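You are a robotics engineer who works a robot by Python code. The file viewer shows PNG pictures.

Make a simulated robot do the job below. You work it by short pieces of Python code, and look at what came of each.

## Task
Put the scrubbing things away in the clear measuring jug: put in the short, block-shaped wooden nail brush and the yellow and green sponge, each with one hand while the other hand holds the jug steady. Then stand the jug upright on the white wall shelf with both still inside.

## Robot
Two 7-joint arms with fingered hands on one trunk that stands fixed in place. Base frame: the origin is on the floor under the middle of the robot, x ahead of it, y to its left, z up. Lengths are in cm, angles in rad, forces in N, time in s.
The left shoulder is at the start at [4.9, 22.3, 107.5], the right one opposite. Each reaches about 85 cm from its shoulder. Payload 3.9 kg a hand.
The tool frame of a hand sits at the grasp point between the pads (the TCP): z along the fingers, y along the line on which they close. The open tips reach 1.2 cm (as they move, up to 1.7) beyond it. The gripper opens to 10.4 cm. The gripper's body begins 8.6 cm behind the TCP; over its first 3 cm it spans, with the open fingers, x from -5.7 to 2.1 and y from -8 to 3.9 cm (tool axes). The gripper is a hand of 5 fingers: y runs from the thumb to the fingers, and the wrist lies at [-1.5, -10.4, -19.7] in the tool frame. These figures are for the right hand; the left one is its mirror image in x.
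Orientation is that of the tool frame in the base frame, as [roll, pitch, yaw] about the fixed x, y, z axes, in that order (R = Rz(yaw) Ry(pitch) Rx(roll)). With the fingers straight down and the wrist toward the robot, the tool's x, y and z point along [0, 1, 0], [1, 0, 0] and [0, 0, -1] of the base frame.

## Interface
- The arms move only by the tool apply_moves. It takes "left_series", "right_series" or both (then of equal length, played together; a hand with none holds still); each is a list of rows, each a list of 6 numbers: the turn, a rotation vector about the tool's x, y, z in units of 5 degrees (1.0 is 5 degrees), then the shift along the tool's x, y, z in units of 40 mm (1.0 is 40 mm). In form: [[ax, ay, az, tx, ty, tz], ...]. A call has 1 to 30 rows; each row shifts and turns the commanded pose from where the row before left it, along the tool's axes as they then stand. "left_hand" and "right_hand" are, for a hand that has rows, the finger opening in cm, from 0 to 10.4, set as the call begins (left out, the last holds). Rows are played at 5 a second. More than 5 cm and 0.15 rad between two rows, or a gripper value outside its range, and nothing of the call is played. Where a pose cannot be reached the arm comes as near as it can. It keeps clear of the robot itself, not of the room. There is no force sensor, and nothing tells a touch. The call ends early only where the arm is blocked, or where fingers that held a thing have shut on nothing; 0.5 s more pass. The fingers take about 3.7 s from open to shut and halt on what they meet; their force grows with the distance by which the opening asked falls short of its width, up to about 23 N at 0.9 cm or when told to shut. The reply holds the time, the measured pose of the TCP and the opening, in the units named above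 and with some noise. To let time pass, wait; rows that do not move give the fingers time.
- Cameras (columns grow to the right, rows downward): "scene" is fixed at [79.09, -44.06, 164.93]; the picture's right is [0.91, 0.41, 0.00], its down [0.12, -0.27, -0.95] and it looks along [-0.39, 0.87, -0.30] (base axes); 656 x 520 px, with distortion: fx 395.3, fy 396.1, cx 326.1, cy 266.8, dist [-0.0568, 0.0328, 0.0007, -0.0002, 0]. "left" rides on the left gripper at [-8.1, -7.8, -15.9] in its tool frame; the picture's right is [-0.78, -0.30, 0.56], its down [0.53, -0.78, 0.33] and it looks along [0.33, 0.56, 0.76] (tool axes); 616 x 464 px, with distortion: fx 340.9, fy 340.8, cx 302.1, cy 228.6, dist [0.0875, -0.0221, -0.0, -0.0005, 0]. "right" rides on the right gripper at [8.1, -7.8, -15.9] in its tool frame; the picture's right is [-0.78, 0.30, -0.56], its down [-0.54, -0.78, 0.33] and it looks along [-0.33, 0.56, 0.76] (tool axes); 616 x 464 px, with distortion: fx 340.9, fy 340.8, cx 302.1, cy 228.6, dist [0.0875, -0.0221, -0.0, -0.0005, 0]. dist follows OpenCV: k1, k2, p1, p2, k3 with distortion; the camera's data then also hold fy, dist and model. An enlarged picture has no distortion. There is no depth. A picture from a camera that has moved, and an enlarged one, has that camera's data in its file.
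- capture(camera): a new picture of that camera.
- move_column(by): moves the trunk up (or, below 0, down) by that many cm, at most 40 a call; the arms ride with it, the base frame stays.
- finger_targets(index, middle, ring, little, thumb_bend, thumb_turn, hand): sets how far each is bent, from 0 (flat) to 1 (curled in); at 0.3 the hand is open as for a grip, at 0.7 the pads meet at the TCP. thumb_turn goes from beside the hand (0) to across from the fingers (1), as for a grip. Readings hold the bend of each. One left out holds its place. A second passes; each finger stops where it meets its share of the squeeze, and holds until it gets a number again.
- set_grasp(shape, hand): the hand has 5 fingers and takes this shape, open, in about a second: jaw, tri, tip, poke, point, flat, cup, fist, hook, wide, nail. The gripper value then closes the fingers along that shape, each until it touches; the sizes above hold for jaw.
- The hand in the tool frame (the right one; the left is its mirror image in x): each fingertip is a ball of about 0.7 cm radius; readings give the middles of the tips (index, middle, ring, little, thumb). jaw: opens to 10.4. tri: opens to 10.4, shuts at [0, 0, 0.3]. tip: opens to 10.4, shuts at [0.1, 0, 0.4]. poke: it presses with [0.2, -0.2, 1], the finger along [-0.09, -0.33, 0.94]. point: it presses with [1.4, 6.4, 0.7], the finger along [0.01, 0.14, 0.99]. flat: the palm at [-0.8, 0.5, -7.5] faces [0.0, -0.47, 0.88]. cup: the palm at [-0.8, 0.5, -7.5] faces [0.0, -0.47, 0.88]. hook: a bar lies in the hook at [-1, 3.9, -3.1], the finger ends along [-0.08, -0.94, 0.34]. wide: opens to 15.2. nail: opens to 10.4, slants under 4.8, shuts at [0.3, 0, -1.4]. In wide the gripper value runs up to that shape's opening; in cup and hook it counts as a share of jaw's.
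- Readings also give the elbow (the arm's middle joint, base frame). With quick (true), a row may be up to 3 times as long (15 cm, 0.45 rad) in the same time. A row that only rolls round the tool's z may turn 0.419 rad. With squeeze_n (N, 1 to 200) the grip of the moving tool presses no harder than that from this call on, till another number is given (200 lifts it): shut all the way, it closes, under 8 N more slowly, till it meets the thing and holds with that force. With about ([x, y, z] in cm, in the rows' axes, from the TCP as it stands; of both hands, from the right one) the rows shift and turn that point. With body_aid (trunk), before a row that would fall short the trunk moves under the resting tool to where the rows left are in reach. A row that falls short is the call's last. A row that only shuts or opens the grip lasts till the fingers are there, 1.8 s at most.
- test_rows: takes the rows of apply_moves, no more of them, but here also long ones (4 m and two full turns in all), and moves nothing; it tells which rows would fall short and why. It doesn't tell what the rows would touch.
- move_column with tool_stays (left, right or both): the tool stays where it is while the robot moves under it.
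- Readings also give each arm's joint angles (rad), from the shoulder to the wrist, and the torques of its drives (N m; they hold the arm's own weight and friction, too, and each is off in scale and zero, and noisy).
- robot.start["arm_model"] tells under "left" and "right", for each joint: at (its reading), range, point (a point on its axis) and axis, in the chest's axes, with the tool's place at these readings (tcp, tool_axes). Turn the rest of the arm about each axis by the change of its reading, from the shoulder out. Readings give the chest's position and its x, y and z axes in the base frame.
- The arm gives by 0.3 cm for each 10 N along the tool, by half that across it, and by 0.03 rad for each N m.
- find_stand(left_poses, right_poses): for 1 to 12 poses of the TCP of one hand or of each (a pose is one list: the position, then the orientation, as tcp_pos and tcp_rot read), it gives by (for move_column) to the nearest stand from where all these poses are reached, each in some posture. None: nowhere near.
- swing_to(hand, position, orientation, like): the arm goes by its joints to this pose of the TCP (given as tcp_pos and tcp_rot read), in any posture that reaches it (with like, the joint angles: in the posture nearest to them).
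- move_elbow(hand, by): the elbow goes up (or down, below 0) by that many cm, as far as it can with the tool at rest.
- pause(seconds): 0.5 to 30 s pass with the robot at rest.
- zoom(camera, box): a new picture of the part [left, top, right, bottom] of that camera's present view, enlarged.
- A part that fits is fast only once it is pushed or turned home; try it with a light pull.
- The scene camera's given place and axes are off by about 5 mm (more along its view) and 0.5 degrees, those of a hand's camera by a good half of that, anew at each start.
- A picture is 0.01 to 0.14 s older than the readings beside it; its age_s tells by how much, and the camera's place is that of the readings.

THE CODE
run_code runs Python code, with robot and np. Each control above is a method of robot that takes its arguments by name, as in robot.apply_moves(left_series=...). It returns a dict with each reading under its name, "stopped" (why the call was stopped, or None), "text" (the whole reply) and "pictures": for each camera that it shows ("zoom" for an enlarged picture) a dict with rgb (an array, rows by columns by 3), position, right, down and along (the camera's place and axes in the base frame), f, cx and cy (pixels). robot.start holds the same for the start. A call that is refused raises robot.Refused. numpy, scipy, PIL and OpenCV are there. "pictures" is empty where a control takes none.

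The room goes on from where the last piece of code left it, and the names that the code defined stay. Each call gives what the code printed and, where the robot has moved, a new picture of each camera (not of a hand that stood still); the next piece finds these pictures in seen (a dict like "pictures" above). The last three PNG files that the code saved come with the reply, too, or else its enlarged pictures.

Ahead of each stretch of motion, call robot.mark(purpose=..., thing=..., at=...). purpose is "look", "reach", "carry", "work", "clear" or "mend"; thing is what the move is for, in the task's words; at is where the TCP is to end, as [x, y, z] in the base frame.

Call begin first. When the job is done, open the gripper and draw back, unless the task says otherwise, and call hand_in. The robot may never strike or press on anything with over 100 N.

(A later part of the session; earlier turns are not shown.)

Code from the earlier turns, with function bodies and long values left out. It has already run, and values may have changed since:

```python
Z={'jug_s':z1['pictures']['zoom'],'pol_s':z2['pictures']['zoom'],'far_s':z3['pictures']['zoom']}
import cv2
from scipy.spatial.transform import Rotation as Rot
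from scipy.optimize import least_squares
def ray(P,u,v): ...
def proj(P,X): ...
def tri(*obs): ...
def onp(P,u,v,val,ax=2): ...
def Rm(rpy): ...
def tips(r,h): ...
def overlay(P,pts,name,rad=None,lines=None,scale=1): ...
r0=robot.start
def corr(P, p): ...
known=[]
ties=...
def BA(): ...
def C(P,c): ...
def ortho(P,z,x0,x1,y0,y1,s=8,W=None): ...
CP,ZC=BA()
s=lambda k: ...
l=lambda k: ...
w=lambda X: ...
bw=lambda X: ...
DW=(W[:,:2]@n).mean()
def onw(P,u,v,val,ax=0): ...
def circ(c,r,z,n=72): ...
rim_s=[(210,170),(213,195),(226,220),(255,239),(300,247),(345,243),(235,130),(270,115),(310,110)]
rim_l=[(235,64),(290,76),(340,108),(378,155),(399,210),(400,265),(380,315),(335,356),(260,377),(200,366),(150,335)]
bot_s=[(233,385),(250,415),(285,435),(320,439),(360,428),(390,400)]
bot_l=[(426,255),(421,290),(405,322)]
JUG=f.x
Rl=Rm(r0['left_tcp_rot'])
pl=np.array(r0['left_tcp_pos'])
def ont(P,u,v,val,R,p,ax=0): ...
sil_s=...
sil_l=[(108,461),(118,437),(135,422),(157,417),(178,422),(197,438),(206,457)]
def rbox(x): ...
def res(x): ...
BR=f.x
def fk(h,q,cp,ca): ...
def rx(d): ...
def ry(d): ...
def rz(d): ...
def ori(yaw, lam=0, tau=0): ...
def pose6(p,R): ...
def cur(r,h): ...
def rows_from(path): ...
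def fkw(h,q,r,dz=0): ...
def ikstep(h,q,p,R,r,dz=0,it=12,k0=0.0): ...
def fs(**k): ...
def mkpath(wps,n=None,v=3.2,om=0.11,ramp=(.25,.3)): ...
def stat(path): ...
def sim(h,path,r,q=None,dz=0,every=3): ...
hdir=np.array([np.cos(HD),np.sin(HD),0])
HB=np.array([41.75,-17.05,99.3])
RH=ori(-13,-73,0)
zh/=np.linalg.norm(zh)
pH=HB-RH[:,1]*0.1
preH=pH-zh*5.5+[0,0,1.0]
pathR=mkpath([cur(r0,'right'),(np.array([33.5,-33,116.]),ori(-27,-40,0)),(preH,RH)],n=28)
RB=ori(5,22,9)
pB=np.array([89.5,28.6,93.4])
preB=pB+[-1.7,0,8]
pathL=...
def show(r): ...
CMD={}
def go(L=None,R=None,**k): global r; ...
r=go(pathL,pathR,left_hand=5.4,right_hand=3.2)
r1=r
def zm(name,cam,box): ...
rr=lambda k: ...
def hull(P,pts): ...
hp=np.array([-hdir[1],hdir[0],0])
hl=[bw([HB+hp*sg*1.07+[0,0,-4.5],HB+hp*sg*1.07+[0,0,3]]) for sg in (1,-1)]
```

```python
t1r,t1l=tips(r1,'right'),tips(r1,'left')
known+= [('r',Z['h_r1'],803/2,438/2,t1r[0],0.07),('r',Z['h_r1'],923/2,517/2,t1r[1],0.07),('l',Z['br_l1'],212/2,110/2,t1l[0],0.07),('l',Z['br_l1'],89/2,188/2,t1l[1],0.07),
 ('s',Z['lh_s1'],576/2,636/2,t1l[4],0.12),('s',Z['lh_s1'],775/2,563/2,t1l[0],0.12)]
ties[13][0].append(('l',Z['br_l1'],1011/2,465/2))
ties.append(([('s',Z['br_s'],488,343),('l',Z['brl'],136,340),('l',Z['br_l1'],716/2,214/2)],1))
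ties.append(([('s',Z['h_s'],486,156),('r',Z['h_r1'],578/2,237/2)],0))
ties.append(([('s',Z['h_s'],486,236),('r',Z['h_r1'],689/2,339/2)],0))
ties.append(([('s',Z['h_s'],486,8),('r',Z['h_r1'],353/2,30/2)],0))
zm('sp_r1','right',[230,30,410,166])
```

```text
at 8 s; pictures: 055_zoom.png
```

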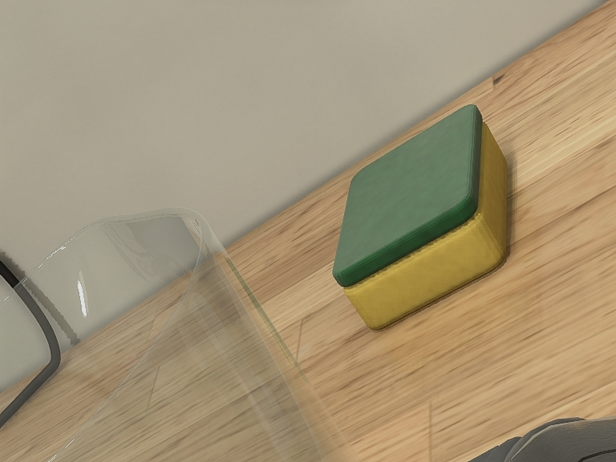

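```python
ties[0][0].append(('r',Z['sp_r1'],499,79))
CP,ZC=BA()
W=np.array([onp(s('br_s'),110,0,ZC),onp(s('br_s'),488,343,ZC),onp(s('sp_s'),635,236,ZC),onp(l('br_l1'),358,107,ZC),onp(l('br_l1'),10,215,ZC)]);print(w(W));DW=w(W)[:,0].mean()
rim_r=[(59,72),(62,50),(75,20),(75,100),(100,99),(140,80),(225,22)]
bot_r=[(387,280),(395,315),(420,338),(455,348)]
def res(x):
    r=[]
    for P,L,z,R,wt in [(s('jug_s'),rim_s,x[3],x[2],1),(l('jug_l'),rim_l,x[3],x[2],1),(s('jug_s'),bot_s,ZC+.2,x[4],1),(l('jug_l'),bot_l,ZC+.2,x[4],1),(rr('h_r1'),rim_r,x[3],x[2],.7),(rr('h_r1'),bot_r,ZC+.2,x[4],1)]:
        for u,v in L: r.append(wt*(np.linalg.norm(onw(P,u,v,z,2)[:2]-x[:2])-R))
    return r
f=least_squares(res,JUG);print(f.x,np.array(f.fun));JUG=f.x
sil_l1=[(90,280),(95,258),(110,245),(230,197),(350,156),(375,155),(400,172),(425,210),(432,240),(427,268),(412,285),(320,318),(230,352),(100,335)]
def res(x):
    r=[];pts=bw(rbox(x))
    for P,L in [(s('br_s'),sil_s),(l('brl'),sil_l),(l('br_l1'),sil_l1)]:
        h=cv2.convexHull(proj(P,pts).astype(np.float32))
        r+=[cv2.pointPolygonTest(h,(float(u),float(v)),True) for u,v in L]
    return np.r_[r,(x[5]-ZC-1.2)/.2]
def nfit(res,x0,h=.01): return least_squares(res,x0,jac=lambda x:np.array([(res(x+e*h)-res(x-e*h))/(2*h) for e in np.eye(len(x))]).T)
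f=nfit(res,BR);print(f.x,np.degrees(f.x[2]),f.fun);BR=f.x
# handle bar: middle line in the scene and right views
def plane(P,a,b):
    o,d1=ray(P,*a);o,d2=ray(P,*b);n=np.cross(d1,d2);n/=np.linalg.norm(n);return w(n),n@o
n1,c1=plane(s('h_s'),(160,235),(178,430));n2,c2=plane(rr('h_r1'),(200,300),(335,400))
for z in (96,99,102): print('bar',np.linalg.solve([n1,n2,[0,0,1]],[c1,c2,z]))
print([onw(l('jug_l'),u,v,103.5,2) for u,v in [(402,262),(381,315),(533,320),(513,375)]])
Rl1,pl1=Rm(r1['left_tcp_rot']),np.array(r1['left_tcp_pos'])
for nm,u,v,x in [('iPIP',775,431,-1.9),('iDIP',790,512,-1.8),('ringPIP',667,452,1.9),('ringDIP',594,470,1.8),('tIP',545,581,-.8),('tM',495,478,0),('cam',372,130,-8.1)]:
    print(nm,ont(s('lh_s1'),u/2,v/2,x,Rl1,pl1))
```

```text
rms 0.4583303022341444 max 1.6236569419009435 zc 91.03096408782257 0.10729208088825881
[[-0.44 -0.07  0.74]
 [-0.11  0.07 -0.07]
 [-0.03  0.18  0.04]]
[[-0.22  0.6  -0.4 ]
 [-0.15 -0.11  0.16]
 [ 0.12  0.2  -0.13]]
[[ 83.84  48.5   91.03]
 [ 83.09  48.09  91.03]
 [ 66.68  46.58  91.03]
 [ 77.74  47.31  91.03]
 [ 69.88  35.13  94.14]
 [ 76.88  41.39  94.17]
 [ 72.63  46.22  94.13]
 [ 65.64  39.81  94.22]
 [ 54.77  28.   105.13]
 [ 90.75  32.47  93.63]
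 [ 89.89   4.8   74.57]
 [ 58.37  13.41  91.03]
 [ 55.46  10.53  91.03]
 [ 49.72  76.33  91.03]
 [ 50.75  80.66  91.03]
 [ 51.99  81.93  91.03]
 [ 47.44  28.71  97.73]
 [ 47.48  28.56  94.67]
 [ 47.35  29.03 103.21]]
[0.15 0.16 0.11 0.15 0.17 0.11]
[[ 94.73  55.61  91.03]
 [ 94.58  21.51  91.03]
 [ 94.7  -24.3   91.03]
 [ 94.67  21.48  91.03]
 [ 94.59  33.86  91.03]]
[ 51.36 -18.06   5.94 105.68   4.88] [-0.09 -0.08  0.19  0.29  0.14  0.09  0.04 -0.1  -0.19 -0.06 -0.1  -0.16 -0.16 -0.08  0.01  0.04 -0.01  0.01  0.02 -0.01  0.02 -0.03 -0.05 -0.04
 -0.02  0.07  0.09  0.11  0.2   0.01  0.14  0.28  0.    0.02 -0.07 -0.06  0.12 -0.04 -0.22 -0.23]
[89.2  26.32  0.07  9.46  3.57 92.38 94.39  1.22] 3.900406863234156 [-0.87 -0.12  0.08 -1.78 -1.56  0.4   1.43  0.42  0.71 -0.4  -0.88  1.24  1.02 -0.36 -0.95 -0.32  2.25  2.03 -0.4  -0.58 -0.51 -0.65  0.    1.95
 -0.86  0.03 -2.85 -0.31 -0.6   1.4  -0.18 -0.78  0.79  0.1   1.19 -0.37  0.12  0.76]
bar [ 42.14 -16.88  96.  ]
bar [ 41.99 -17.05  99.  ]
bar [ 41.85 -17.22 102.  ]
[array([ 45.69, -18.5 , 103.5 ]), array([ 45.9 , -16.37, 103.5 ]), array([ 41.34, -18.15, 103.5 ]), array([ 41.51, -16.11, 103.5 ])]
iPIP [-1.9   4.26 -3.6 ]
iDIP [-1.8   3.96 -1.08]
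ringPIP [ 1.9   2.4  -3.54]
ringDIP [ 1.8  -0.25 -3.87]
tIP [-0.8  -4.18 -1.72]
tM [ 0.   -4.37 -5.07]
cam [ -8.1   -8.37 -17.02]
at 8 s; pictures: none, as the robot has not moved
```

```python
RB=ori(4,22,5);pB=np.array([89.0,28.5,93.6])
RH=ori(-11,-73,0);pH=np.array([41.85,-17.15,99.5])
pathL=mkpath([cur(r,'left'),(pB+[-0.25,0,3.2],ori(4,22,6)),(pB,RB)],n=8,ramp=(.3,.5))
pathR=mkpath([cur(r,'right'),(pH,RH)],n=8,ramp=(.3,.5))
t=robot.test_rows(left_series=rows_from(pathL),right_series=rows_from(pathR))['text'];print(t)
if t.startswith('every row'):
    r=go(pathL,pathR)
    zm('t','scene',[340,290,430,362]);zm('t','left',[200,170,420,400]);zm('t','right',[190,190,410,400])
```

```text
every row is in reach
left fingertips at the last pose, as now bent (base frame): [[46.2, 84.8, 93.9], [44.9, 86.0, 93.2], [39.2, 85.0, 97.7], [38.1, 85.9, 97.9], [41.0, 80.3, 93.0]]
right fingertips at the last pose, as now bent (base frame): [[43.3, 19.1, 99.9], [43.6, 18.7, 98.3], [44.0, 18.0, 96.9], [45.1, 16.8, 95.8], [39.5, 16.2, 99.4]]
stopped None t 9.8 chest [1.07, 0.3, 107.97] [0.9905, -0.0003, -0.1376] [-19.6, 19.5]
left tcp [89.06 28.43 93.75] elb [ 46.75  30.47 108.  ] open 5.3 q [1.785, 1.424, -1.477, 0.522, 1.854, -0.955, -0.068] 
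  tq [6.35, -1.31, 4.54, 1.04, 0.56, 0.92, -0.13] bend [0.49, 0.5, 0.95, 0.96, 0.5, 1.0] 
  tips [[-0.97, 3.37, 0.45], [0.95, 3.35, 0.4], [2.52, -0.72, -5.53], [3.67, -0.84, -6.09], [0.07, -3.53, 0.34]]
  err [ 0.06 -0.07  0.15] [ 0.26 -0.18 -0.28]
right tcp [ 41.77 -16.99  99.45] elb [  1.2  -47.89  99.11] open 3.21 q [1.421, 0.4, -1.33, 1.782, -1.414, 0.442, -2.152] 
  tq [15.42, -0.83, 7.36, 1.79, 0.0, -1.12, -0.02] bend [0.58, 0.58, 0.58, 0.58, 0.58, 1.0] 
  tips [[0.64, 2.21, 0.45], [-1.07, 2.31, 0.38], [-2.7, 2.25, 0.05], [-4.2, 2.5, -1.25], [0.0, -2.36, 0.28]]
  err [-0.08  0.16 -0.05] [0.07 0.08 0.39]
at 10 s; pictures: scene, right, left, 058_zoom.png, 059_zoom.png, 060_zoom.png
```

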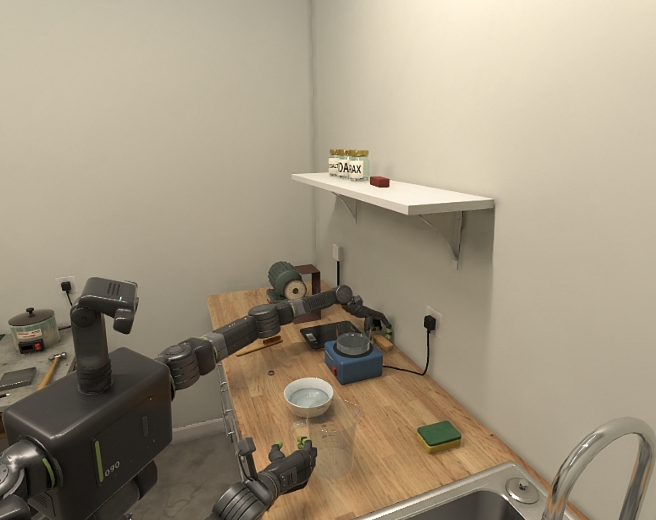

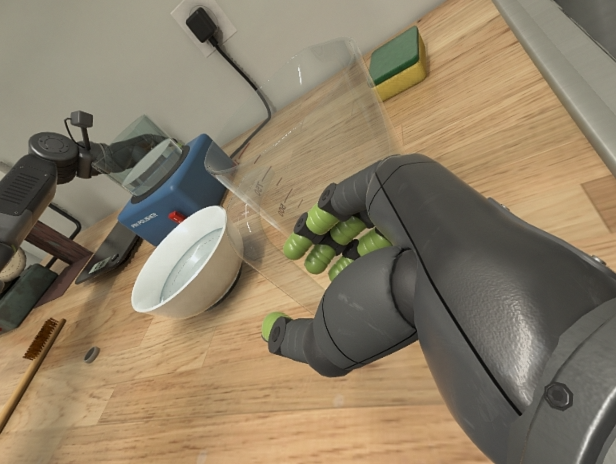

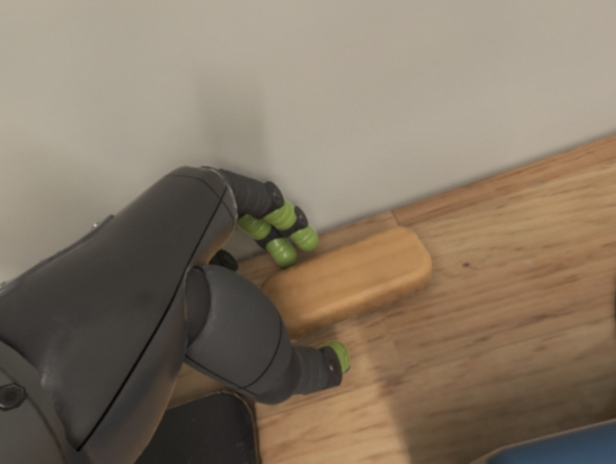

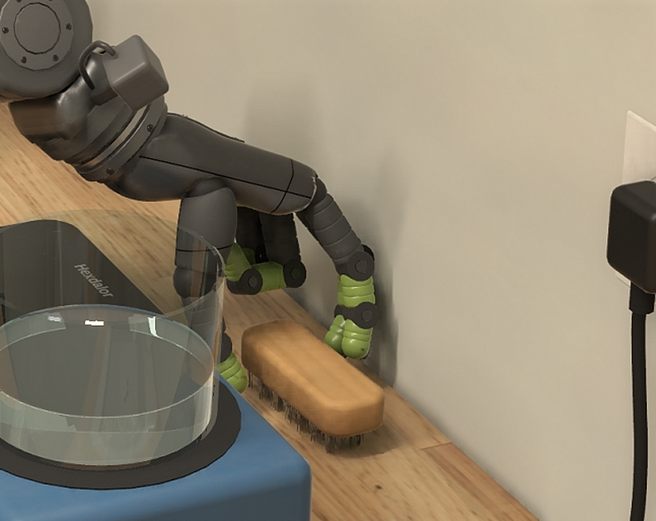

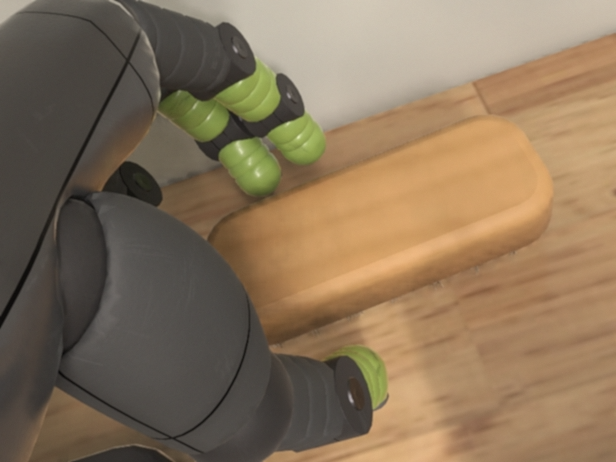

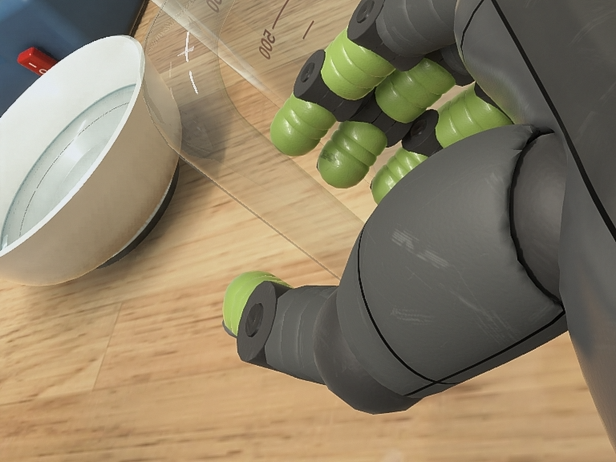

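```python
Z0=[[0]*6]
r=robot.apply_moves(left_series=Z0,right_series=Z0,left_hand=0,right_hand=0,squeeze_n=12);show(r)
zm('g_s','scene',[340,290,430,362]);zm('g_l','left',[220,180,460,380]);zm('g_r','right',[170,20,470,380])
```

```text
stopped None t 11.9 chest [1.06, 0.34, 107.97] [0.9905, -0.0004, -0.1375] [-19.6, 19.5]
left tcp [89.07 28.47 93.72] elb [ 46.75  30.47 108.  ] open 3.16 q [1.787, 1.424, -1.477, 0.52, 1.854, -0.956, -0.068] 
  tq [6.27, -1.72, 4.66, 1.44, 0.49, 0.73, -0.05] bend [0.59, 0.59, 1.0, 1.0, 0.57, 1.0] 
  tips [[-0.95, 2.22, 0.41], [0.84, 2.09, 0.34], [2.43, -0.7, -6.2], [3.65, -0.73, -6.84], [-0.1, -2.44, 0.29]]
  err [ 0.07 -0.03  0.12] [ 0.14  0.14 -0.24]
right tcp [ 41.78 -16.96  99.46] elb [  1.2  -47.89  99.11] open 0.51 q [1.419, 0.4, -1.328, 1.782, -1.412, 0.442, -2.155] 
  tq [14.6, -0.76, 7.37, 0.94, 0.22, -0.96, -0.04] bend [0.68, 0.67, 0.69, 0.7, 0.69, 1.0] 
  tips [[0.66, 1.04, 0.43], [-1.08, 1.12, 0.25], [-2.82, 0.96, 0.13], [-4.37, 0.7, -1.17], [0.01, -0.99, 0.29]]
  err [-0.07  0.19 -0.04] [-0.13 -0.05  0.46]
at 12 s; pictures: scene, right, left, 063_zoom.png, 064_zoom.png, 065_zoom.png
```

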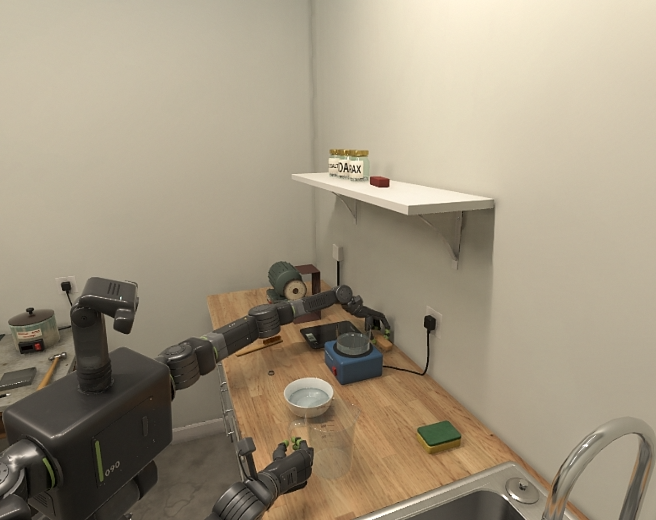

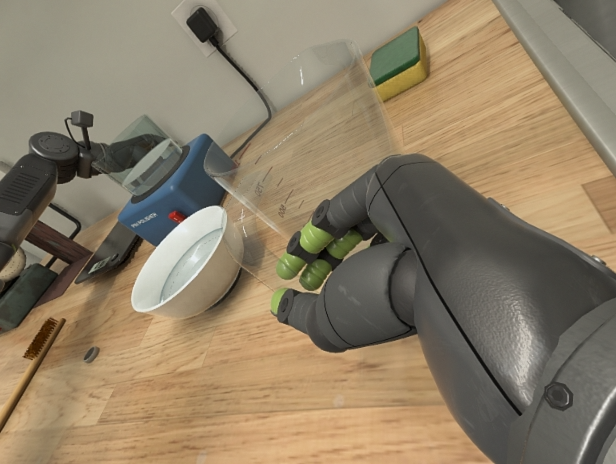

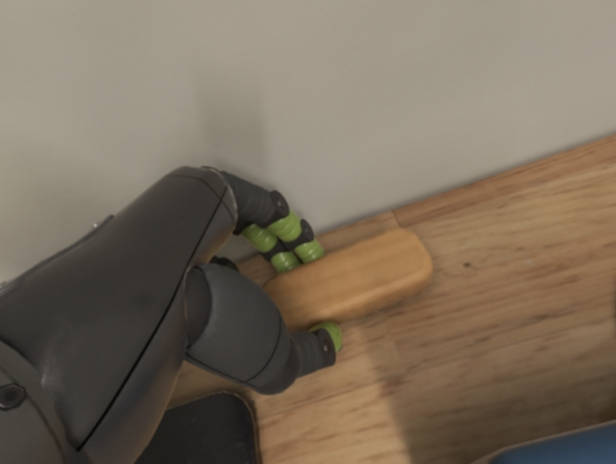

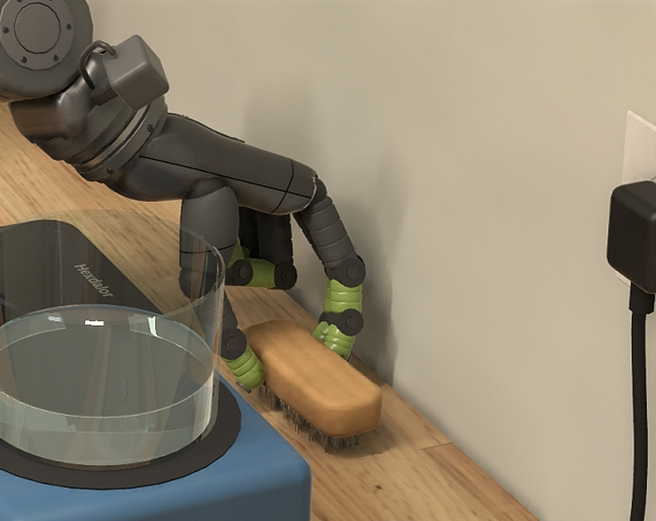

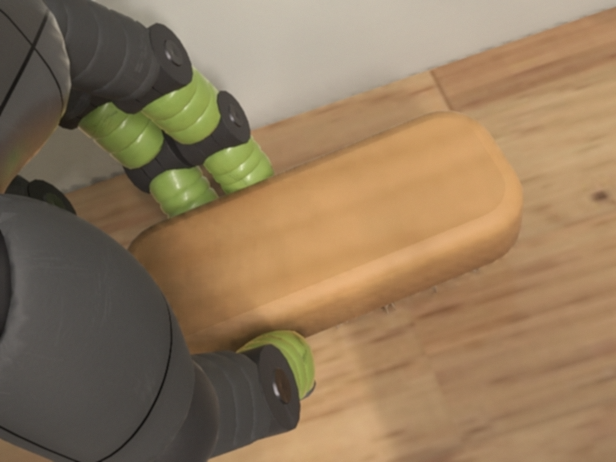

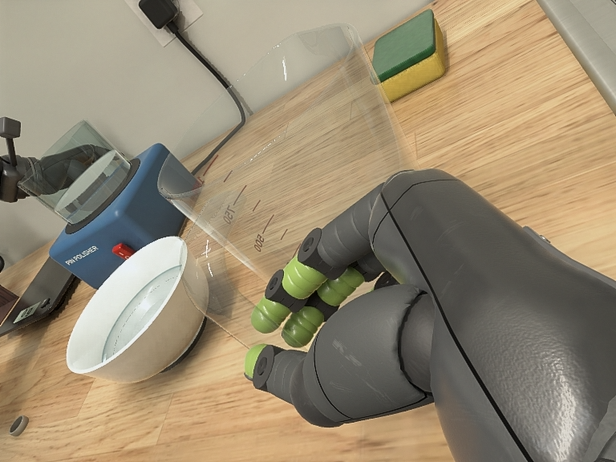

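```python
pg,Rg=cur(r,'left')
bx=rbox(BR+[-.15,0,0,0,0,0,0,0]);bris=np.array([[sx*1.3,sy*4.1,0] for sx in(-1,1) for sy in(-1,1)])@rz(np.degrees(BR[2])).T+[BR[0]-.15,BR[1],ZC]
BRT=(np.vstack([bx,bris])-pg)@Rg
def chain(pts,n=5):
    pts=np.array(pts,float);return np.vstack([np.linspace(a,b,n) for a,b in zip(pts[:-1],pts[1:])])
def hand_tri(o):
    y=o/2+.7;d=y-3.37
    return np.vstack([chain([[-.95,y,.4,.75],[-1,3.96+.85*d,-1.05,.9],[-1.15,4.26+.45*d,-3.6,.95],[-1.3,2.8,-8,1.2],[-1,-2,-12,1.6]]),
     chain([[.9,y,.4,.75],[.9,4.15+.85*d,-1.05,.9],[.9,4.75+.55*d,-3.8,.95],[.9,2.9,-8,1.2]]),
     chain([[2.6,-.4,-4.3,.9],[2.7,2.2,-3.6,.95],[2.9,2.6,-8.2,1.2]]),chain([[3.9,-.6,-5.3,.85],[4.2,1.5,-4.9,.9],[4.6,2.2,-8.6,1.2],[4,-2,-12,1.8]]),
     chain([[0,-y-.15,.3,.8],[0,-4.2-.7*d,-1.7,1.0],[0,-4.37-.2*d,-5,1.1],[0,-3.6,-8,1.7]])])
def jclear(X,rad,J=None):
    J=JUG if J is None else J
    rho=np.linalg.norm(X[:,:2]-J[:2],axis=1);z=X[:,2]
    ri=J[4]+(J[2]-J[4])*(z-ZC)/(J[3]-ZC)-.22
    c=np.where(z<J[3],ri-rho,np.where(rho<J[2]+2,np.hypot(np.maximum(0,J[2]-.22-rho),z-J[3]),9))
    return (c-rad).min()
def best(obj,H,R,m=.45):
    from scipy.optimize import minimize
    out=None;x=JUG[:2].copy()
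    for d in np.arange(-3,8,.25):
        f=lambda xy:-min(jclear(obj@R.T+[*xy,JUG[3]-d],0),jclear(H[:,:3]@R.T+[*xy,JUG[3]-d],H[:,3]))
        o=minimize(f,x,method='Nelder-Mead',options={'initial_simplex':x+np.array([[0,0],[.5,0],[0,.5]])});x=o.x
        if -o.fun>=m: out=(d,x-JUG[:2],round(-o.fun,2),round((obj@R.T)[:,2].min()+JUG[3]-d-ZC,2))
    return out
for lam in (0,-15,-25,-35,-45):
    for tau in (0,): print(lam,tau,best(BRT,hand_tri(4.3),ori(0,lam,tau)))
for yaw in (-15,-35,-55):
    RI=ori(yaw,-22,0);pI=np.r_[JUG[:2],JUG[3]+8.5]+rz(yaw)@[0,1.5,0]
    pathL=mkpath([(pg,Rg),(pg+[-1.0,0,7],Rg),(np.array([82,20,113.]),ori(-3,15,5)),(np.array([66,0,117.5]),ori(yaw*.6,-5,2)),(pI,RI)])
    print(yaw,stat(pathL));o=sim('left',pathL+[(pI-[0,0,11.5],RI)],r,every=5)
    print('cam',pI-[0,0,11.5]+RI@[-8.1,-8.4,-17],'rcam',cur(r,'right')[0]+cur(r,'right')[1]@[8.1,-8.4,-17])
```

```text
0 0 (np.float64(1.0), array([-0.23,  1.65]), np.float64(0.51), np.float64(8.74))
-15 0 (np.float64(3.25), array([-0.14,  1.13]), np.float64(0.47), np.float64(5.43))
-25 0 (np.float64(3.25), array([-0.08,  1.29]), np.float64(0.48), np.float64(4.94))
-35 0 (np.float64(3.0), array([-0.01,  1.57]), np.float64(0.45), np.float64(4.9))
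-45 0 (np.float64(2.0), array([-0.15,  1.71]), np.float64(0.46), np.float64(5.81))
-15 (31, np.float64(3.33), np.float64(0.046))
0 tcp [89.07 28.47 93.72] elb [ 47.03  30.25 108.1 ] wr [ 76.61  36.4  110.52] q [ 1.78  1.41 -1.48  0.49  1.86 -0.96 -0.08] 0.0
5 tcp [88.42 28.66 98.83] elb [ 46.93  30.29 109.6 ] wr [ 75.95  36.6  115.62] q [ 1.98  1.4  -1.46  0.5   1.66 -1.08 -0.03] 0.0
10 tcp [ 83.83  22.67 110.8 ] elb [ 46.33  30.76 111.99] wr [ 71.94  30.21 128.17] q [ 2.3   1.39 -1.43  0.84  1.3  -1.4   0.2 ] 0.0
15 tcp [ 75.01  10.8  117.06] elb [ 47.08  28.84 114.21] wr [ 63.83  15.73 135.79] q [ 2.38  1.3  -1.44  1.29  1.19 -1.71  0.52] 0.0
20 tcp [ 64.7   -1.52 117.34] elb [ 48.72  22.81 118.01] wr [ 53.66  -0.47 136.76] q [ 2.36  1.08 -1.48  1.59  1.21 -1.97  0.85] 0.0
25 tcp [ 55.66 -12.06 115.32] elb [ 47.53  14.39 124.21] wr [ 44.26 -13.93 134.47] q [ 2.45  0.76 -1.72  1.67  1.39 -2.01  1.12] 0.0
30 tcp [ 51.85 -16.49 114.21] elb [ 45.99   9.44 126.37] wr [ 40.22 -19.55 133.06] q [ 2.45  0.59 -1.78  1.63  1.47 -2.01  1.2 ] 0.0
32 tcp [ 51.74 -16.62 102.68] elb [ 48.63   9.37 121.95] wr [ 40.11 -19.71 121.52] q [ 2.29  0.65 -1.86  1.86  1.38 -1.89  1.43] 0.0
cam [ 40.04 -27.85 115.41] rcam [ 30.97 -29.05 112.19]
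-35 (31, np.float64(3.32), np.float64(0.058))
0 tcp [89.07 28.47 93.72] elb [ 47.03  30.25 108.1 ] wr [ 76.61  36.4  110.52] q [ 1.78  1.41 -1.48  0.49  1.86 -0.96 -0.08] 0.0
5 tcp [88.42 28.66 98.83] elb [ 46.94  30.28 109.6 ] wr [ 75.96  36.6  115.61] q [ 1.98  1.4  -1.46  0.5   1.66 -1.08 -0.03] 0.0
10 tcp [ 83.85  22.69 110.77] elb [ 46.31  30.79 111.96] wr [ 71.91  30.15 128.16] q [ 2.3   1.39 -1.43  0.84  1.29 -1.4   0.21] 0.0
15 tcp [ 75.02  10.88 117.05] elb [ 47.    29.03 114.08] wr [ 64.22  16.69 135.75] q [ 2.38  1.31 -1.43  1.27  1.23 -1.69  0.43] 0.0
20 tcp [ 64.78  -1.46 117.34] elb [ 48.46  24.34 117.1 ] wr [ 54.26   2.04 136.77] q [ 2.36  1.13 -1.45  1.6   1.28 -1.87  0.65] 0.0
25 tcp [ 56.   -12.18 115.32] elb [ 49.22  16.12 120.63] wr [ 44.52 -10.43 134.44] q [ 2.32  0.86 -1.49  1.75  1.32 -1.94  0.84] 0.0
30 tcp [ 52.32 -16.71 114.21] elb [ 48.73  11.34 122.05] wr [ 40.34 -15.61 133.06] q [ 2.3   0.71 -1.51  1.75  1.33 -1.96  0.9 ] 0.0
32 tcp [ 52.22 -16.84 102.68] elb [ 50.76  12.29 117.03] wr [ 40.22 -15.76 121.52] q [ 2.12  0.79 -1.6   1.98  1.2  -1.85  1.1 ] 0.0
cam [ 37.38 -23.39 115.41] rcam [ 30.97 -29.05 112.19]
-55 (31, np.float64(3.32), np.float64(0.081))
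0 tcp [89.07 28.47 93.72] elb [ 47.03  30.25 108.1 ] wr [ 76.61  36.4  110.52] q [ 1.78  1.41 -1.48  0.49  1.86 -0.96 -0.08] 0.0
5 tcp [88.42 28.66 98.83] elb [ 46.94  30.27 109.6 ] wr [ 75.96  36.61 115.61] q [ 1.98  1.4  -1.46  0.5   1.66 -1.08 -0.03] 0.0
10 tcp [ 83.84  22.67 110.78] elb [ 46.3   30.82 111.94] wr [ 71.87  30.05 128.18] q [ 2.3   1.39 -1.43  0.85  1.29 -1.4   0.23] 0.0
15 tcp [ 74.97  10.88 117.05] elb [ 46.96  29.13 114.  ] wr [ 64.61  17.53 135.73] q [ 2.37  1.31 -1.42  1.24  1.27 -1.67  0.35] 0.0
20 tcp [ 64.78  -1.51 117.34] elb [ 48.24  25.45 116.3 ] wr [ 55.3    4.24 136.76] q [ 2.35  1.17 -1.43  1.58  1.38 -1.78  0.44] 0.0
25 tcp [ 56.23 -12.44 115.32] elb [ 49.36  18.79 119.25] wr [ 45.81  -7.21 134.41] q [ 2.31  0.95 -1.45  1.79  1.39 -1.76  0.57] 0.0
30 tcp [ 52.69 -17.07 114.21] elb [ 49.34  14.64 120.66] wr [ 41.79 -11.96 133.06] q [ 2.29  0.82 -1.47  1.82  1.38 -1.75  0.6 ] 0.0
32 tcp [ 52.58 -17.2  102.68] elb [ 50.91  16.19 115.78] wr [ 41.68 -12.1  121.52] q [ 2.11  0.92 -1.57  2.05  1.21 -1.61  0.78] 0.0
cam [ 36.4  -18.28 115.41] rcam [ 30.97 -29.05 112.19]
at 12 s; pictures: none, as the robot has not moved
```

```python
yaw=-50
RI=ori(yaw,-23,0);pI=np.r_[JUG[:2],JUG[3]+8.0]+rz(yaw)@[-.1,1.3,0]
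pathL=mkpath([(pg,Rg),(pg+[-1.0,0,7],Rg),(np.array([82.5,20,113.]),ori(-3,15,5)),(np.array([66,0,117.5]),ori(yaw*.6,-5,2)),(pI,RI)],n=29,ramp=(.22,.25))
print(stat(pathL))
t=robot.test_rows(left_series=rows_from(pathL))['text'];print(t)
if t.startswith('every row'):
    robot.mark(purpose='carry',thing='wooden nail brush',at=[float(v) for v in bw(pI-[0,0,11])])
    r=go(pathL)
    zm('i_s','scene',[250,330,410,490]);zm('i_l','left',[180,130,500,430]);zm('i_r','right',[100,0,430,300])
    L=[circ(JUG,JUG[2],JUG[3]),circ(JUG,JUG[4],ZC)];p,R=cur(r,'left');B=bw(BRT@R.T+p)
    for nm,P in zip('abc',[s('i_s'),l('i_l'),rr('i_r')]): overlay(P,None,nm+'.png',lines=L+[hull(P,B)])
```

```text
(29, np.float64(3.38), np.float64(0.075))
every row is in reach
left fingertips at the last pose, as now bent (base frame): [[51.3, 23.8, 112.9], [51.3, 25.4, 113.6], [48.4, 24.6, 120.3], [48.5, 25.4, 121.3], [46.8, 25.0, 113.3]]
stopped None t 18.0 chest [1.16, 0.09, 107.89] [0.9903, -0.0001, -0.1389] [-19.6, 19.5]
left tcp [ 52.19 -17.21 113.59] elb [ 48.85  13.42 120.72] open 3.15 q [2.286, 0.792, -1.475, 1.836, 1.349, -1.819, 0.703] 
  tq [11.84, -2.59, 6.57, -1.98, -0.83, 0.24, -0.03] bend [0.59, 0.59, 1.0, 1.0, 0.57, 1.0] 
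  tips [[-0.95, 2.22, 0.41], [0.84, 2.09, 0.34], [2.45, -0.52, -6.6], [3.67, -0.59, -7.04], [-0.1, -2.44, 0.29]]
  err [-0.1  -0.05 -0.09] [-0.22  0.22  0.22]
right tcp [ 41.8  -16.99  99.43] elb [  1.21 -47.82  99.39] open 0.53 q [1.424, 0.396, -1.333, 1.782, -1.419, 0.44, -2.145] 
  tq [15.48, -0.32, 7.66, 1.43, 0.22, -1.11, 0.12] bend [0.68, 0.68, 0.7, 0.7, 0.69, 1.0] 
  tips [[0.69, 0.94, 0.41], [-1.08, 1.12, 0.25], [-2.77, 0.91, 0.01], [-4.37, 0.7, -1.17], [0.13, -0.95, 0.33]]
  err [-0.05  0.16 -0.07] [-0.    0.03  0.45]
at 18 s; pictures: scene, left, a.png, b.png, c.png
```

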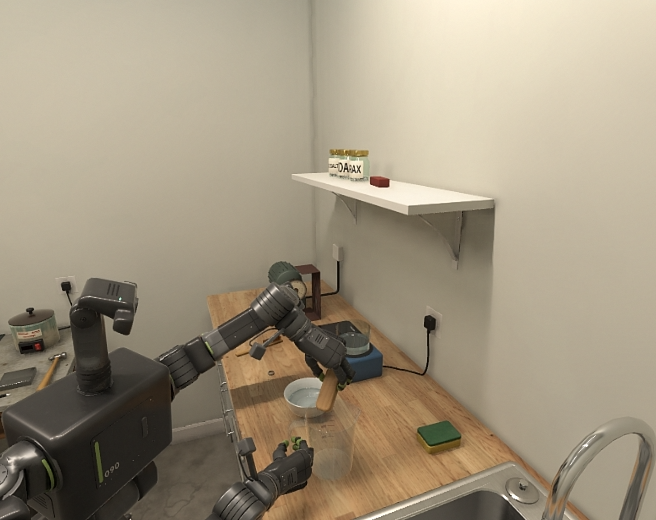

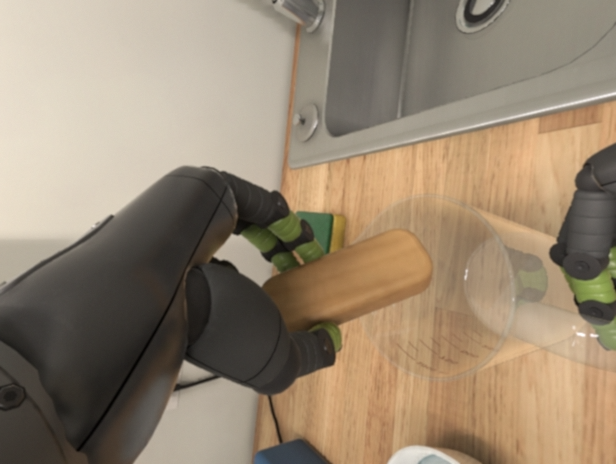

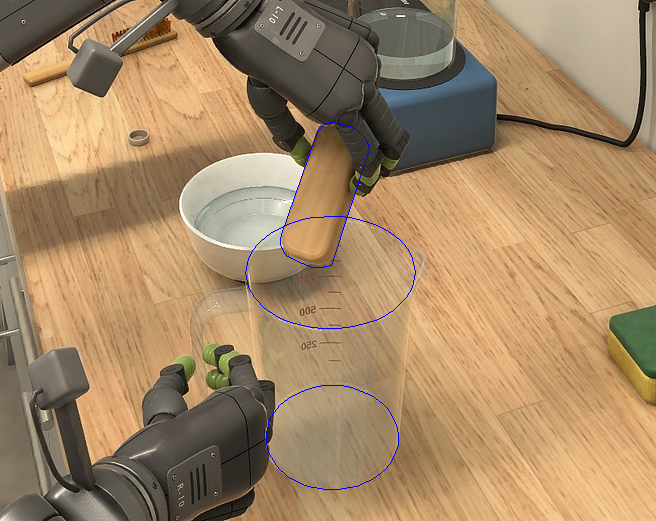

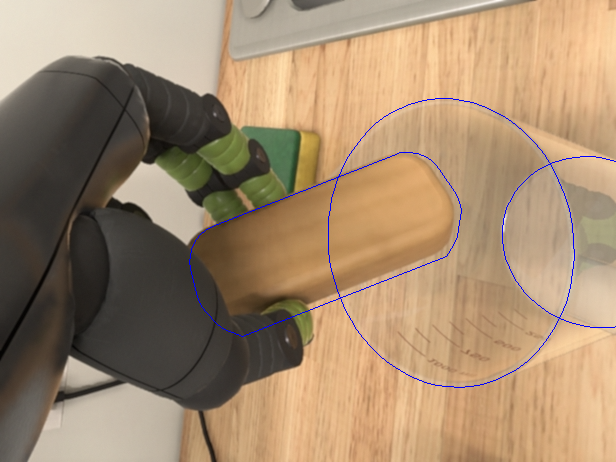

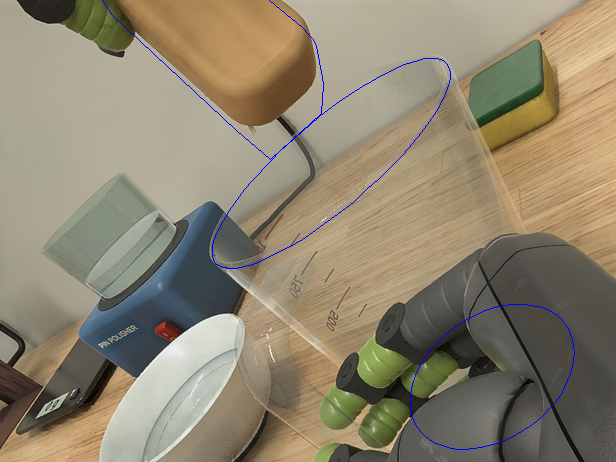

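```python
pIn=np.r_[pI[:2],JUG[3]-3.3]
r=go(mkpath([cur(r,'left'),(pIn,RI)],n=8,ramp=(.3,.5)))
zm('i_s','scene',[250,360,410,490]);zm('i_r','right',[100,0,430,300])
```

```text
stopped None t 20.0 chest [1.15, 0.11, 107.89] [0.9903, -0.0001, -0.1389] [-19.6, 19.5]
left tcp [ 52.18 -17.14 102.46] elb [ 50.69  15.05 116.26] open 3.14 q [2.115, 0.883, -1.583, 2.063, 1.183, -1.686, 0.867] 
  tq [12.26, -2.39, 7.07, -1.87, -0.79, 0.07, -0.07] bend [0.59, 0.59, 1.0, 1.0, 0.57, 1.0] 
  tips [[-0.95, 2.22, 0.41], [0.84, 2.09, 0.34], [2.45, -0.52, -6.6], [3.66, -0.51, -7.07], [-0.06, -2.39, 0.24]]
  err [-0.11  0.02  0.08] [-0.1  -0.42 -0.32]
right tcp [ 41.79 -17.    99.44] elb [  1.21 -47.82  99.39] open 0.54 q [1.426, 0.396, -1.333, 1.782, -1.419, 0.44, -2.145] 
  tq [14.61, -0.17, 7.93, 1.57, 0.26, -1.11, 0.01] bend [0.68, 0.68, 0.7, 0.7, 0.69, 1.0] 
  tips [[0.63, 0.91, 0.41], [-1.08, 1.12, 0.25], [-2.77, 0.91, 0.01], [-4.37, 0.7, -1.17], [0.13, -0.95, 0.33]]
  err [-0.06  0.15 -0.06] [-0.    0.03  0.45]
at 20 s; pictures: scene, left, 074_zoom.png, 075_zoom.png
```

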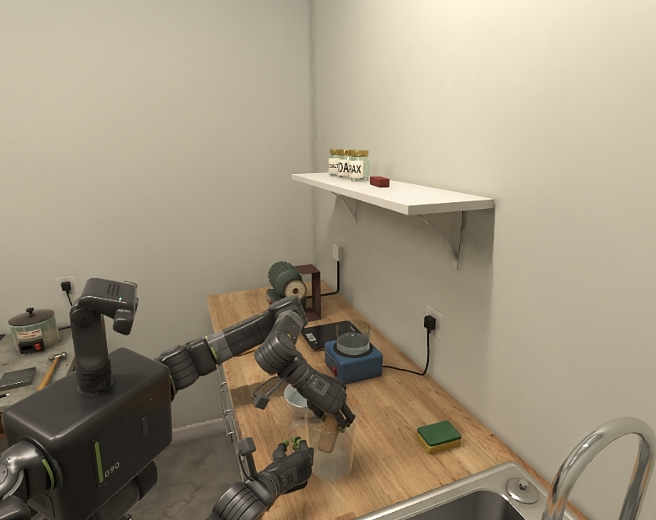

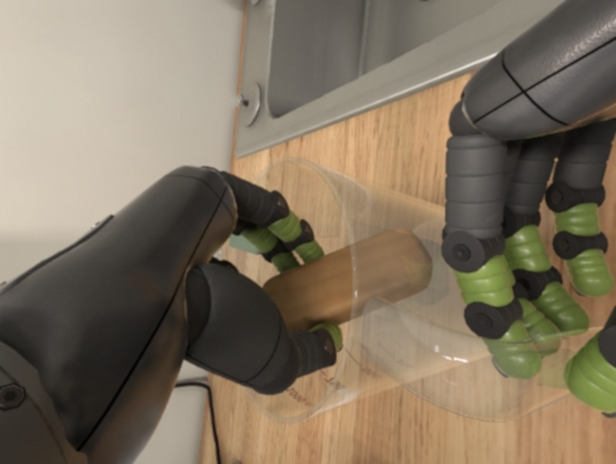

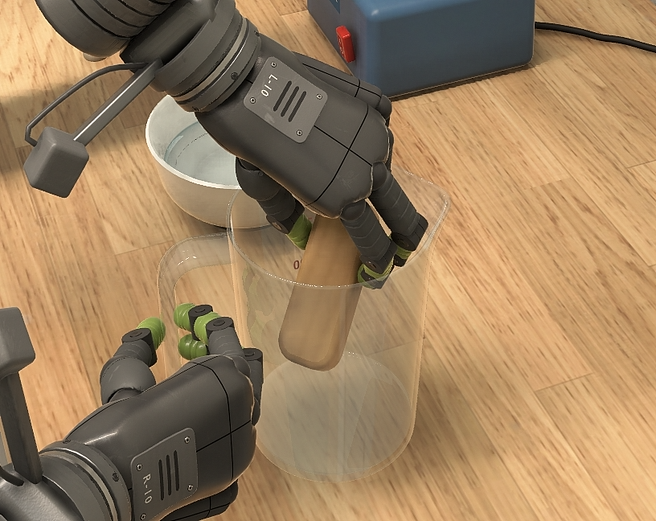

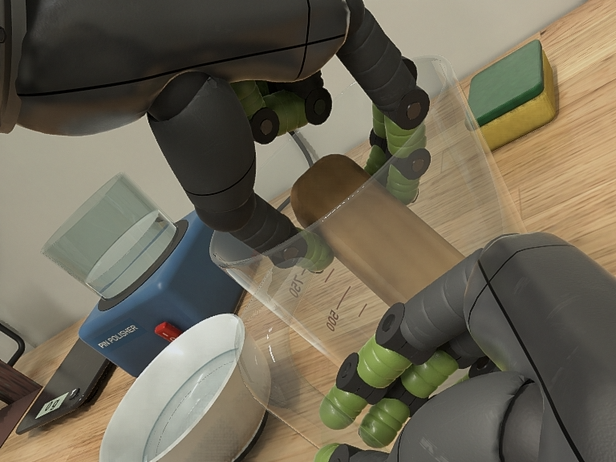

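```python
robot.mark(purpose='clear',thing='wooden nail brush',at=[float(v) for v in bw(pIn+[0,0,7])])
r=robot.apply_moves(left_series=Z0,left_hand=4.4);show(r)
zm('i_s','scene',[270,385,400,490]);zm('i_l','left',[240,130,560,400])
```

```text
stopped None t 21.6 chest [1.11, 0.12, 107.89] [0.9904, -0.0001, -0.1385] [-19.6, 19.5]
left tcp [ 52.39 -17.22 102.5 ] elb [ 50.62  15.15 116.22] open 4.48 q [2.115, 0.883, -1.583, 2.065, 1.182, -1.686, 0.869] 
  tq [11.71, -1.35, 6.64, -1.91, -1.12, 0.29, 0.0] bend [0.53, 0.52, 0.96, 0.97, 0.54, 1.0] 
  tips [[-0.93, 2.9, 0.4], [0.86, 3.07, 0.31], [2.49, -0.76, -5.7], [3.72, -0.81, -6.32], [-0.06, -3.03, 0.28]]
  err [ 0.1  -0.07  0.12] [-0.23 -0.68 -0.43]
right tcp [ 41.92 -16.96  99.62] elb [  1.21 -47.82  99.39] open 0.57 q [1.424, 0.394, -1.332, 1.778, -1.417, 0.44, -2.147] 
  tq [14.0, -1.04, 6.36, 1.93, 0.24, -0.39, -0.14] bend [0.68, 0.68, 0.69, 0.7, 0.69, 1.0] 
  tips [[0.44, 1.01, 0.44], [-1.08, 1.12, 0.25], [-2.77, 0.91, 0.01], [-4.37, 0.7, -1.17], [-0.01, -0.98, 0.31]]
  err [0.07 0.19 0.12] [-0.08 -0.1   0.29]
at 22 s; pictures: scene, left, 078_zoom.png, 079_zoom.png
```

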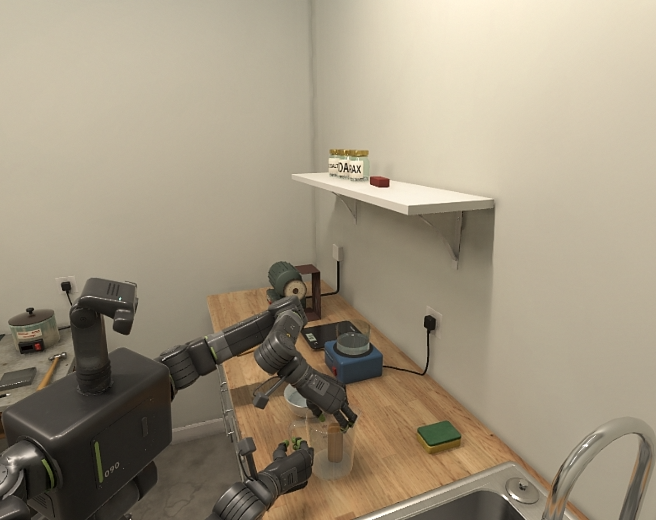

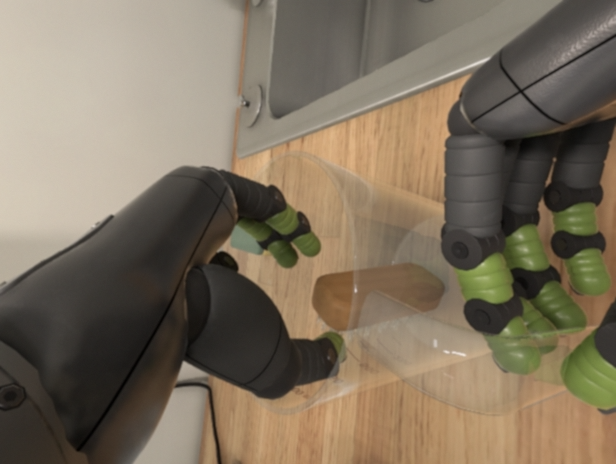

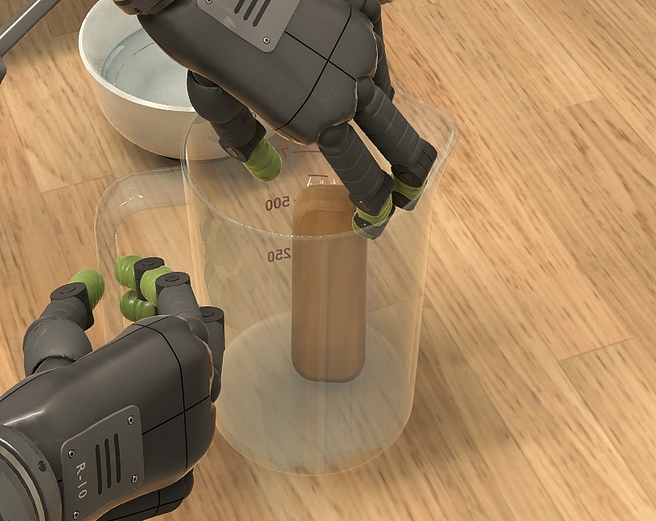

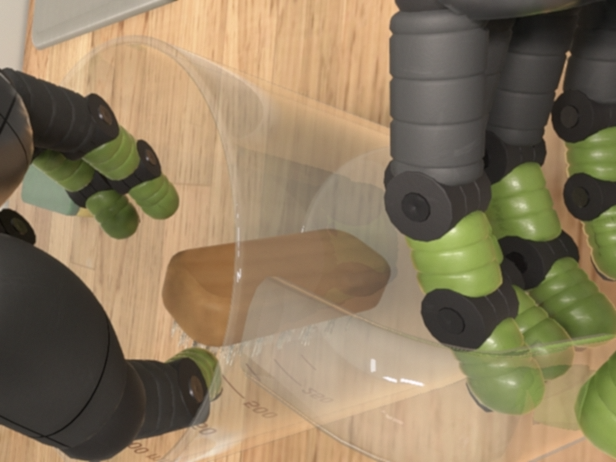

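```python
zm('i_r','right',[150,10,450,290])
def fitjug(obs):
    def res(x): return np.array([np.linalg.norm(onw(P,u,v,JUG[3] if top else ZC+.2,2)[:2]-x)-(JUG[2] if top else JUG[4]) for P,top,L in obs for u,v in L])
    f=least_squares(res,JUG[:2]);print('jug',f.x,f.fun);return np.r_[f.x,JUG[2:]]
J2=fitjug([(s('i_s'),1,[(182,160),(200,199),(250,229),(310,238)]),(s('i_s'),0,[(230,440),(270,466),(320,475),(370,461),(404,427)]),(l('i_l'),1,[(130,37),(180,56),(220,120),(239,200)])])
def sbox(L,Wd,Hh,rc,e=.3):
    t=np.linspace(0,np.pi/2,7);pts=[]
    for k,(sx,sy) in enumerate([(1,1),(-1,1),(-1,-1),(1,-1)]):
        for z,ee in [(-Hh/2,e),(-Hh/2+e,0),(Hh/2-e,0),(Hh/2,e)]:
            for tt in t+k*np.pi/2: pts.append([sx*(Wd/2-rc)+(rc-ee)*np.cos(tt),sy*(L/2-rc)+(rc-ee)*np.sin(tt),z])
    return np.array(pts)
def silres(pts,obs):
    out=[]
    for P,L in obs:
        h=cv2.convexHull(proj(P,bw(pts)).astype(np.float32));out+=[cv2.pointPolygonTest(h,(float(u),float(v)),True) for u,v in L]
    return np.array(out)
BB=sbox(9.46,3.57,2.0,1.22)
ob=[(s('i_s'),[(293,215),(292,290),(292,355),(303,377),(330,382),(355,378),(365,355),(366,260),(303,190),(322,184)]),(l('i_l'),[(163,290),(172,257),(250,240),(335,229),(375,250),(390,272),(375,305),(300,327),(215,346),(180,330)])]
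f=nfit(lambda x:silres(BB@(rz(x[3]*10)@rx(x[4]*10)@ry(x[5]*10)).T+x[:3],ob),np.array([52,-15,96,-1.5,7.5,0]));print(f.x,f.fun);x=f.x
RBJ=rz(x[3]*10)@rx(x[4]*10)@ry(x[5]*10);pBJ=x[:3];BJ=BB@RBJ.T+pBJ;print(RBJ,BJ.min(0)-[*J2[:2],ZC],BJ.max(0)-[*J2[:2],ZC])
print('back face foot, top',pBJ+RBJ@[0,-4.5,1]-[*J2[:2],ZC],pBJ+RBJ@[0,4.5,1]-[*J2[:2],ZC])
os_=[(s('sp_s'),[(172,210),(181,196),(260,175),(345,156),(362,160),(400,200),(438,245),(435,303),(422,316),(340,338),(255,359),(240,354),(205,312),(172,268)]),(l('sp_l'),[(238,110),(330,141),(420,174),(458,203),(432,280),(402,353),(385,358),(270,308),(176,266),(171,250),(198,180),(226,117)]),(rr('sp_r1'),[(333,272),(352,180),(410,139),(468,104),(481,115),(504,160),(503,258),(440,295),(376,329),(350,300)])]
f=nfit(lambda x:silres(sbox(x[3],x[4],x[5],x[6],.2)@rz(x[2]*10).T+[x[0],x[1],ZC+x[5]/2],os_),np.array([79.2,-21.3,-9.3,9.4,6.4,3.1,.8]));print('sponge',f.x,f.fun);SP=f.x
L=[circ(J2,JUG[2],JUG[3]),circ(J2,JUG[4],ZC)]
for nm,P in zip('abc',[s('i_s'),l('i_l'),rr('i_r')]): overlay(P,None,nm+'.png',lines=L+[hull(P,bw(BJ))])
```

```text
jug [ 51.32 -18.34] [-0.02  0.15  0.2   0.2  -0.07 -0.11 -0.01  0.02 -0.01 -0.15 -0.09 -0.08 -0.06]
[ 52.82 -17.07  96.23  -3.62   7.94  -2.49] [-1.88  0.11 -0.15 -5.59  3.07 -3.47 -0.26  3.06 -1.73  2.76 -2.92 -2.98  5.26  4.88  2.93 -2.01  2.78  1.75  2.21  1.1 ]
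[[ 0.49  0.11 -0.87]
 [-0.87  0.15 -0.47]
 [ 0.08  0.98  0.17]] [-0.48 -1.15  0.39] [ 3.49  3.68 10.01]
back face foot, top [0.15 0.13 0.94] [1.13 1.47 9.79]
sponge [ 79.38 -21.35  -9.3    9.39   6.48   3.26   0.8 ] [-1.7  -0.3  -1.01  1.15  0.12 -0.22  0.84 -1.84 -2.49 -1.8  -0.24 -0.25 -1.43 -1.4  -0.34 -0.48 -1.42  1.26  1.87  0.61  0.12  2.15  1.08  0.09
 -0.83 -0.47 -0.8  -0.4   0.92  0.22  1.96  3.31  1.95  3.14 -0.62 -1.73]
at 22 s; pictures: a.png, b.png, c.png
```

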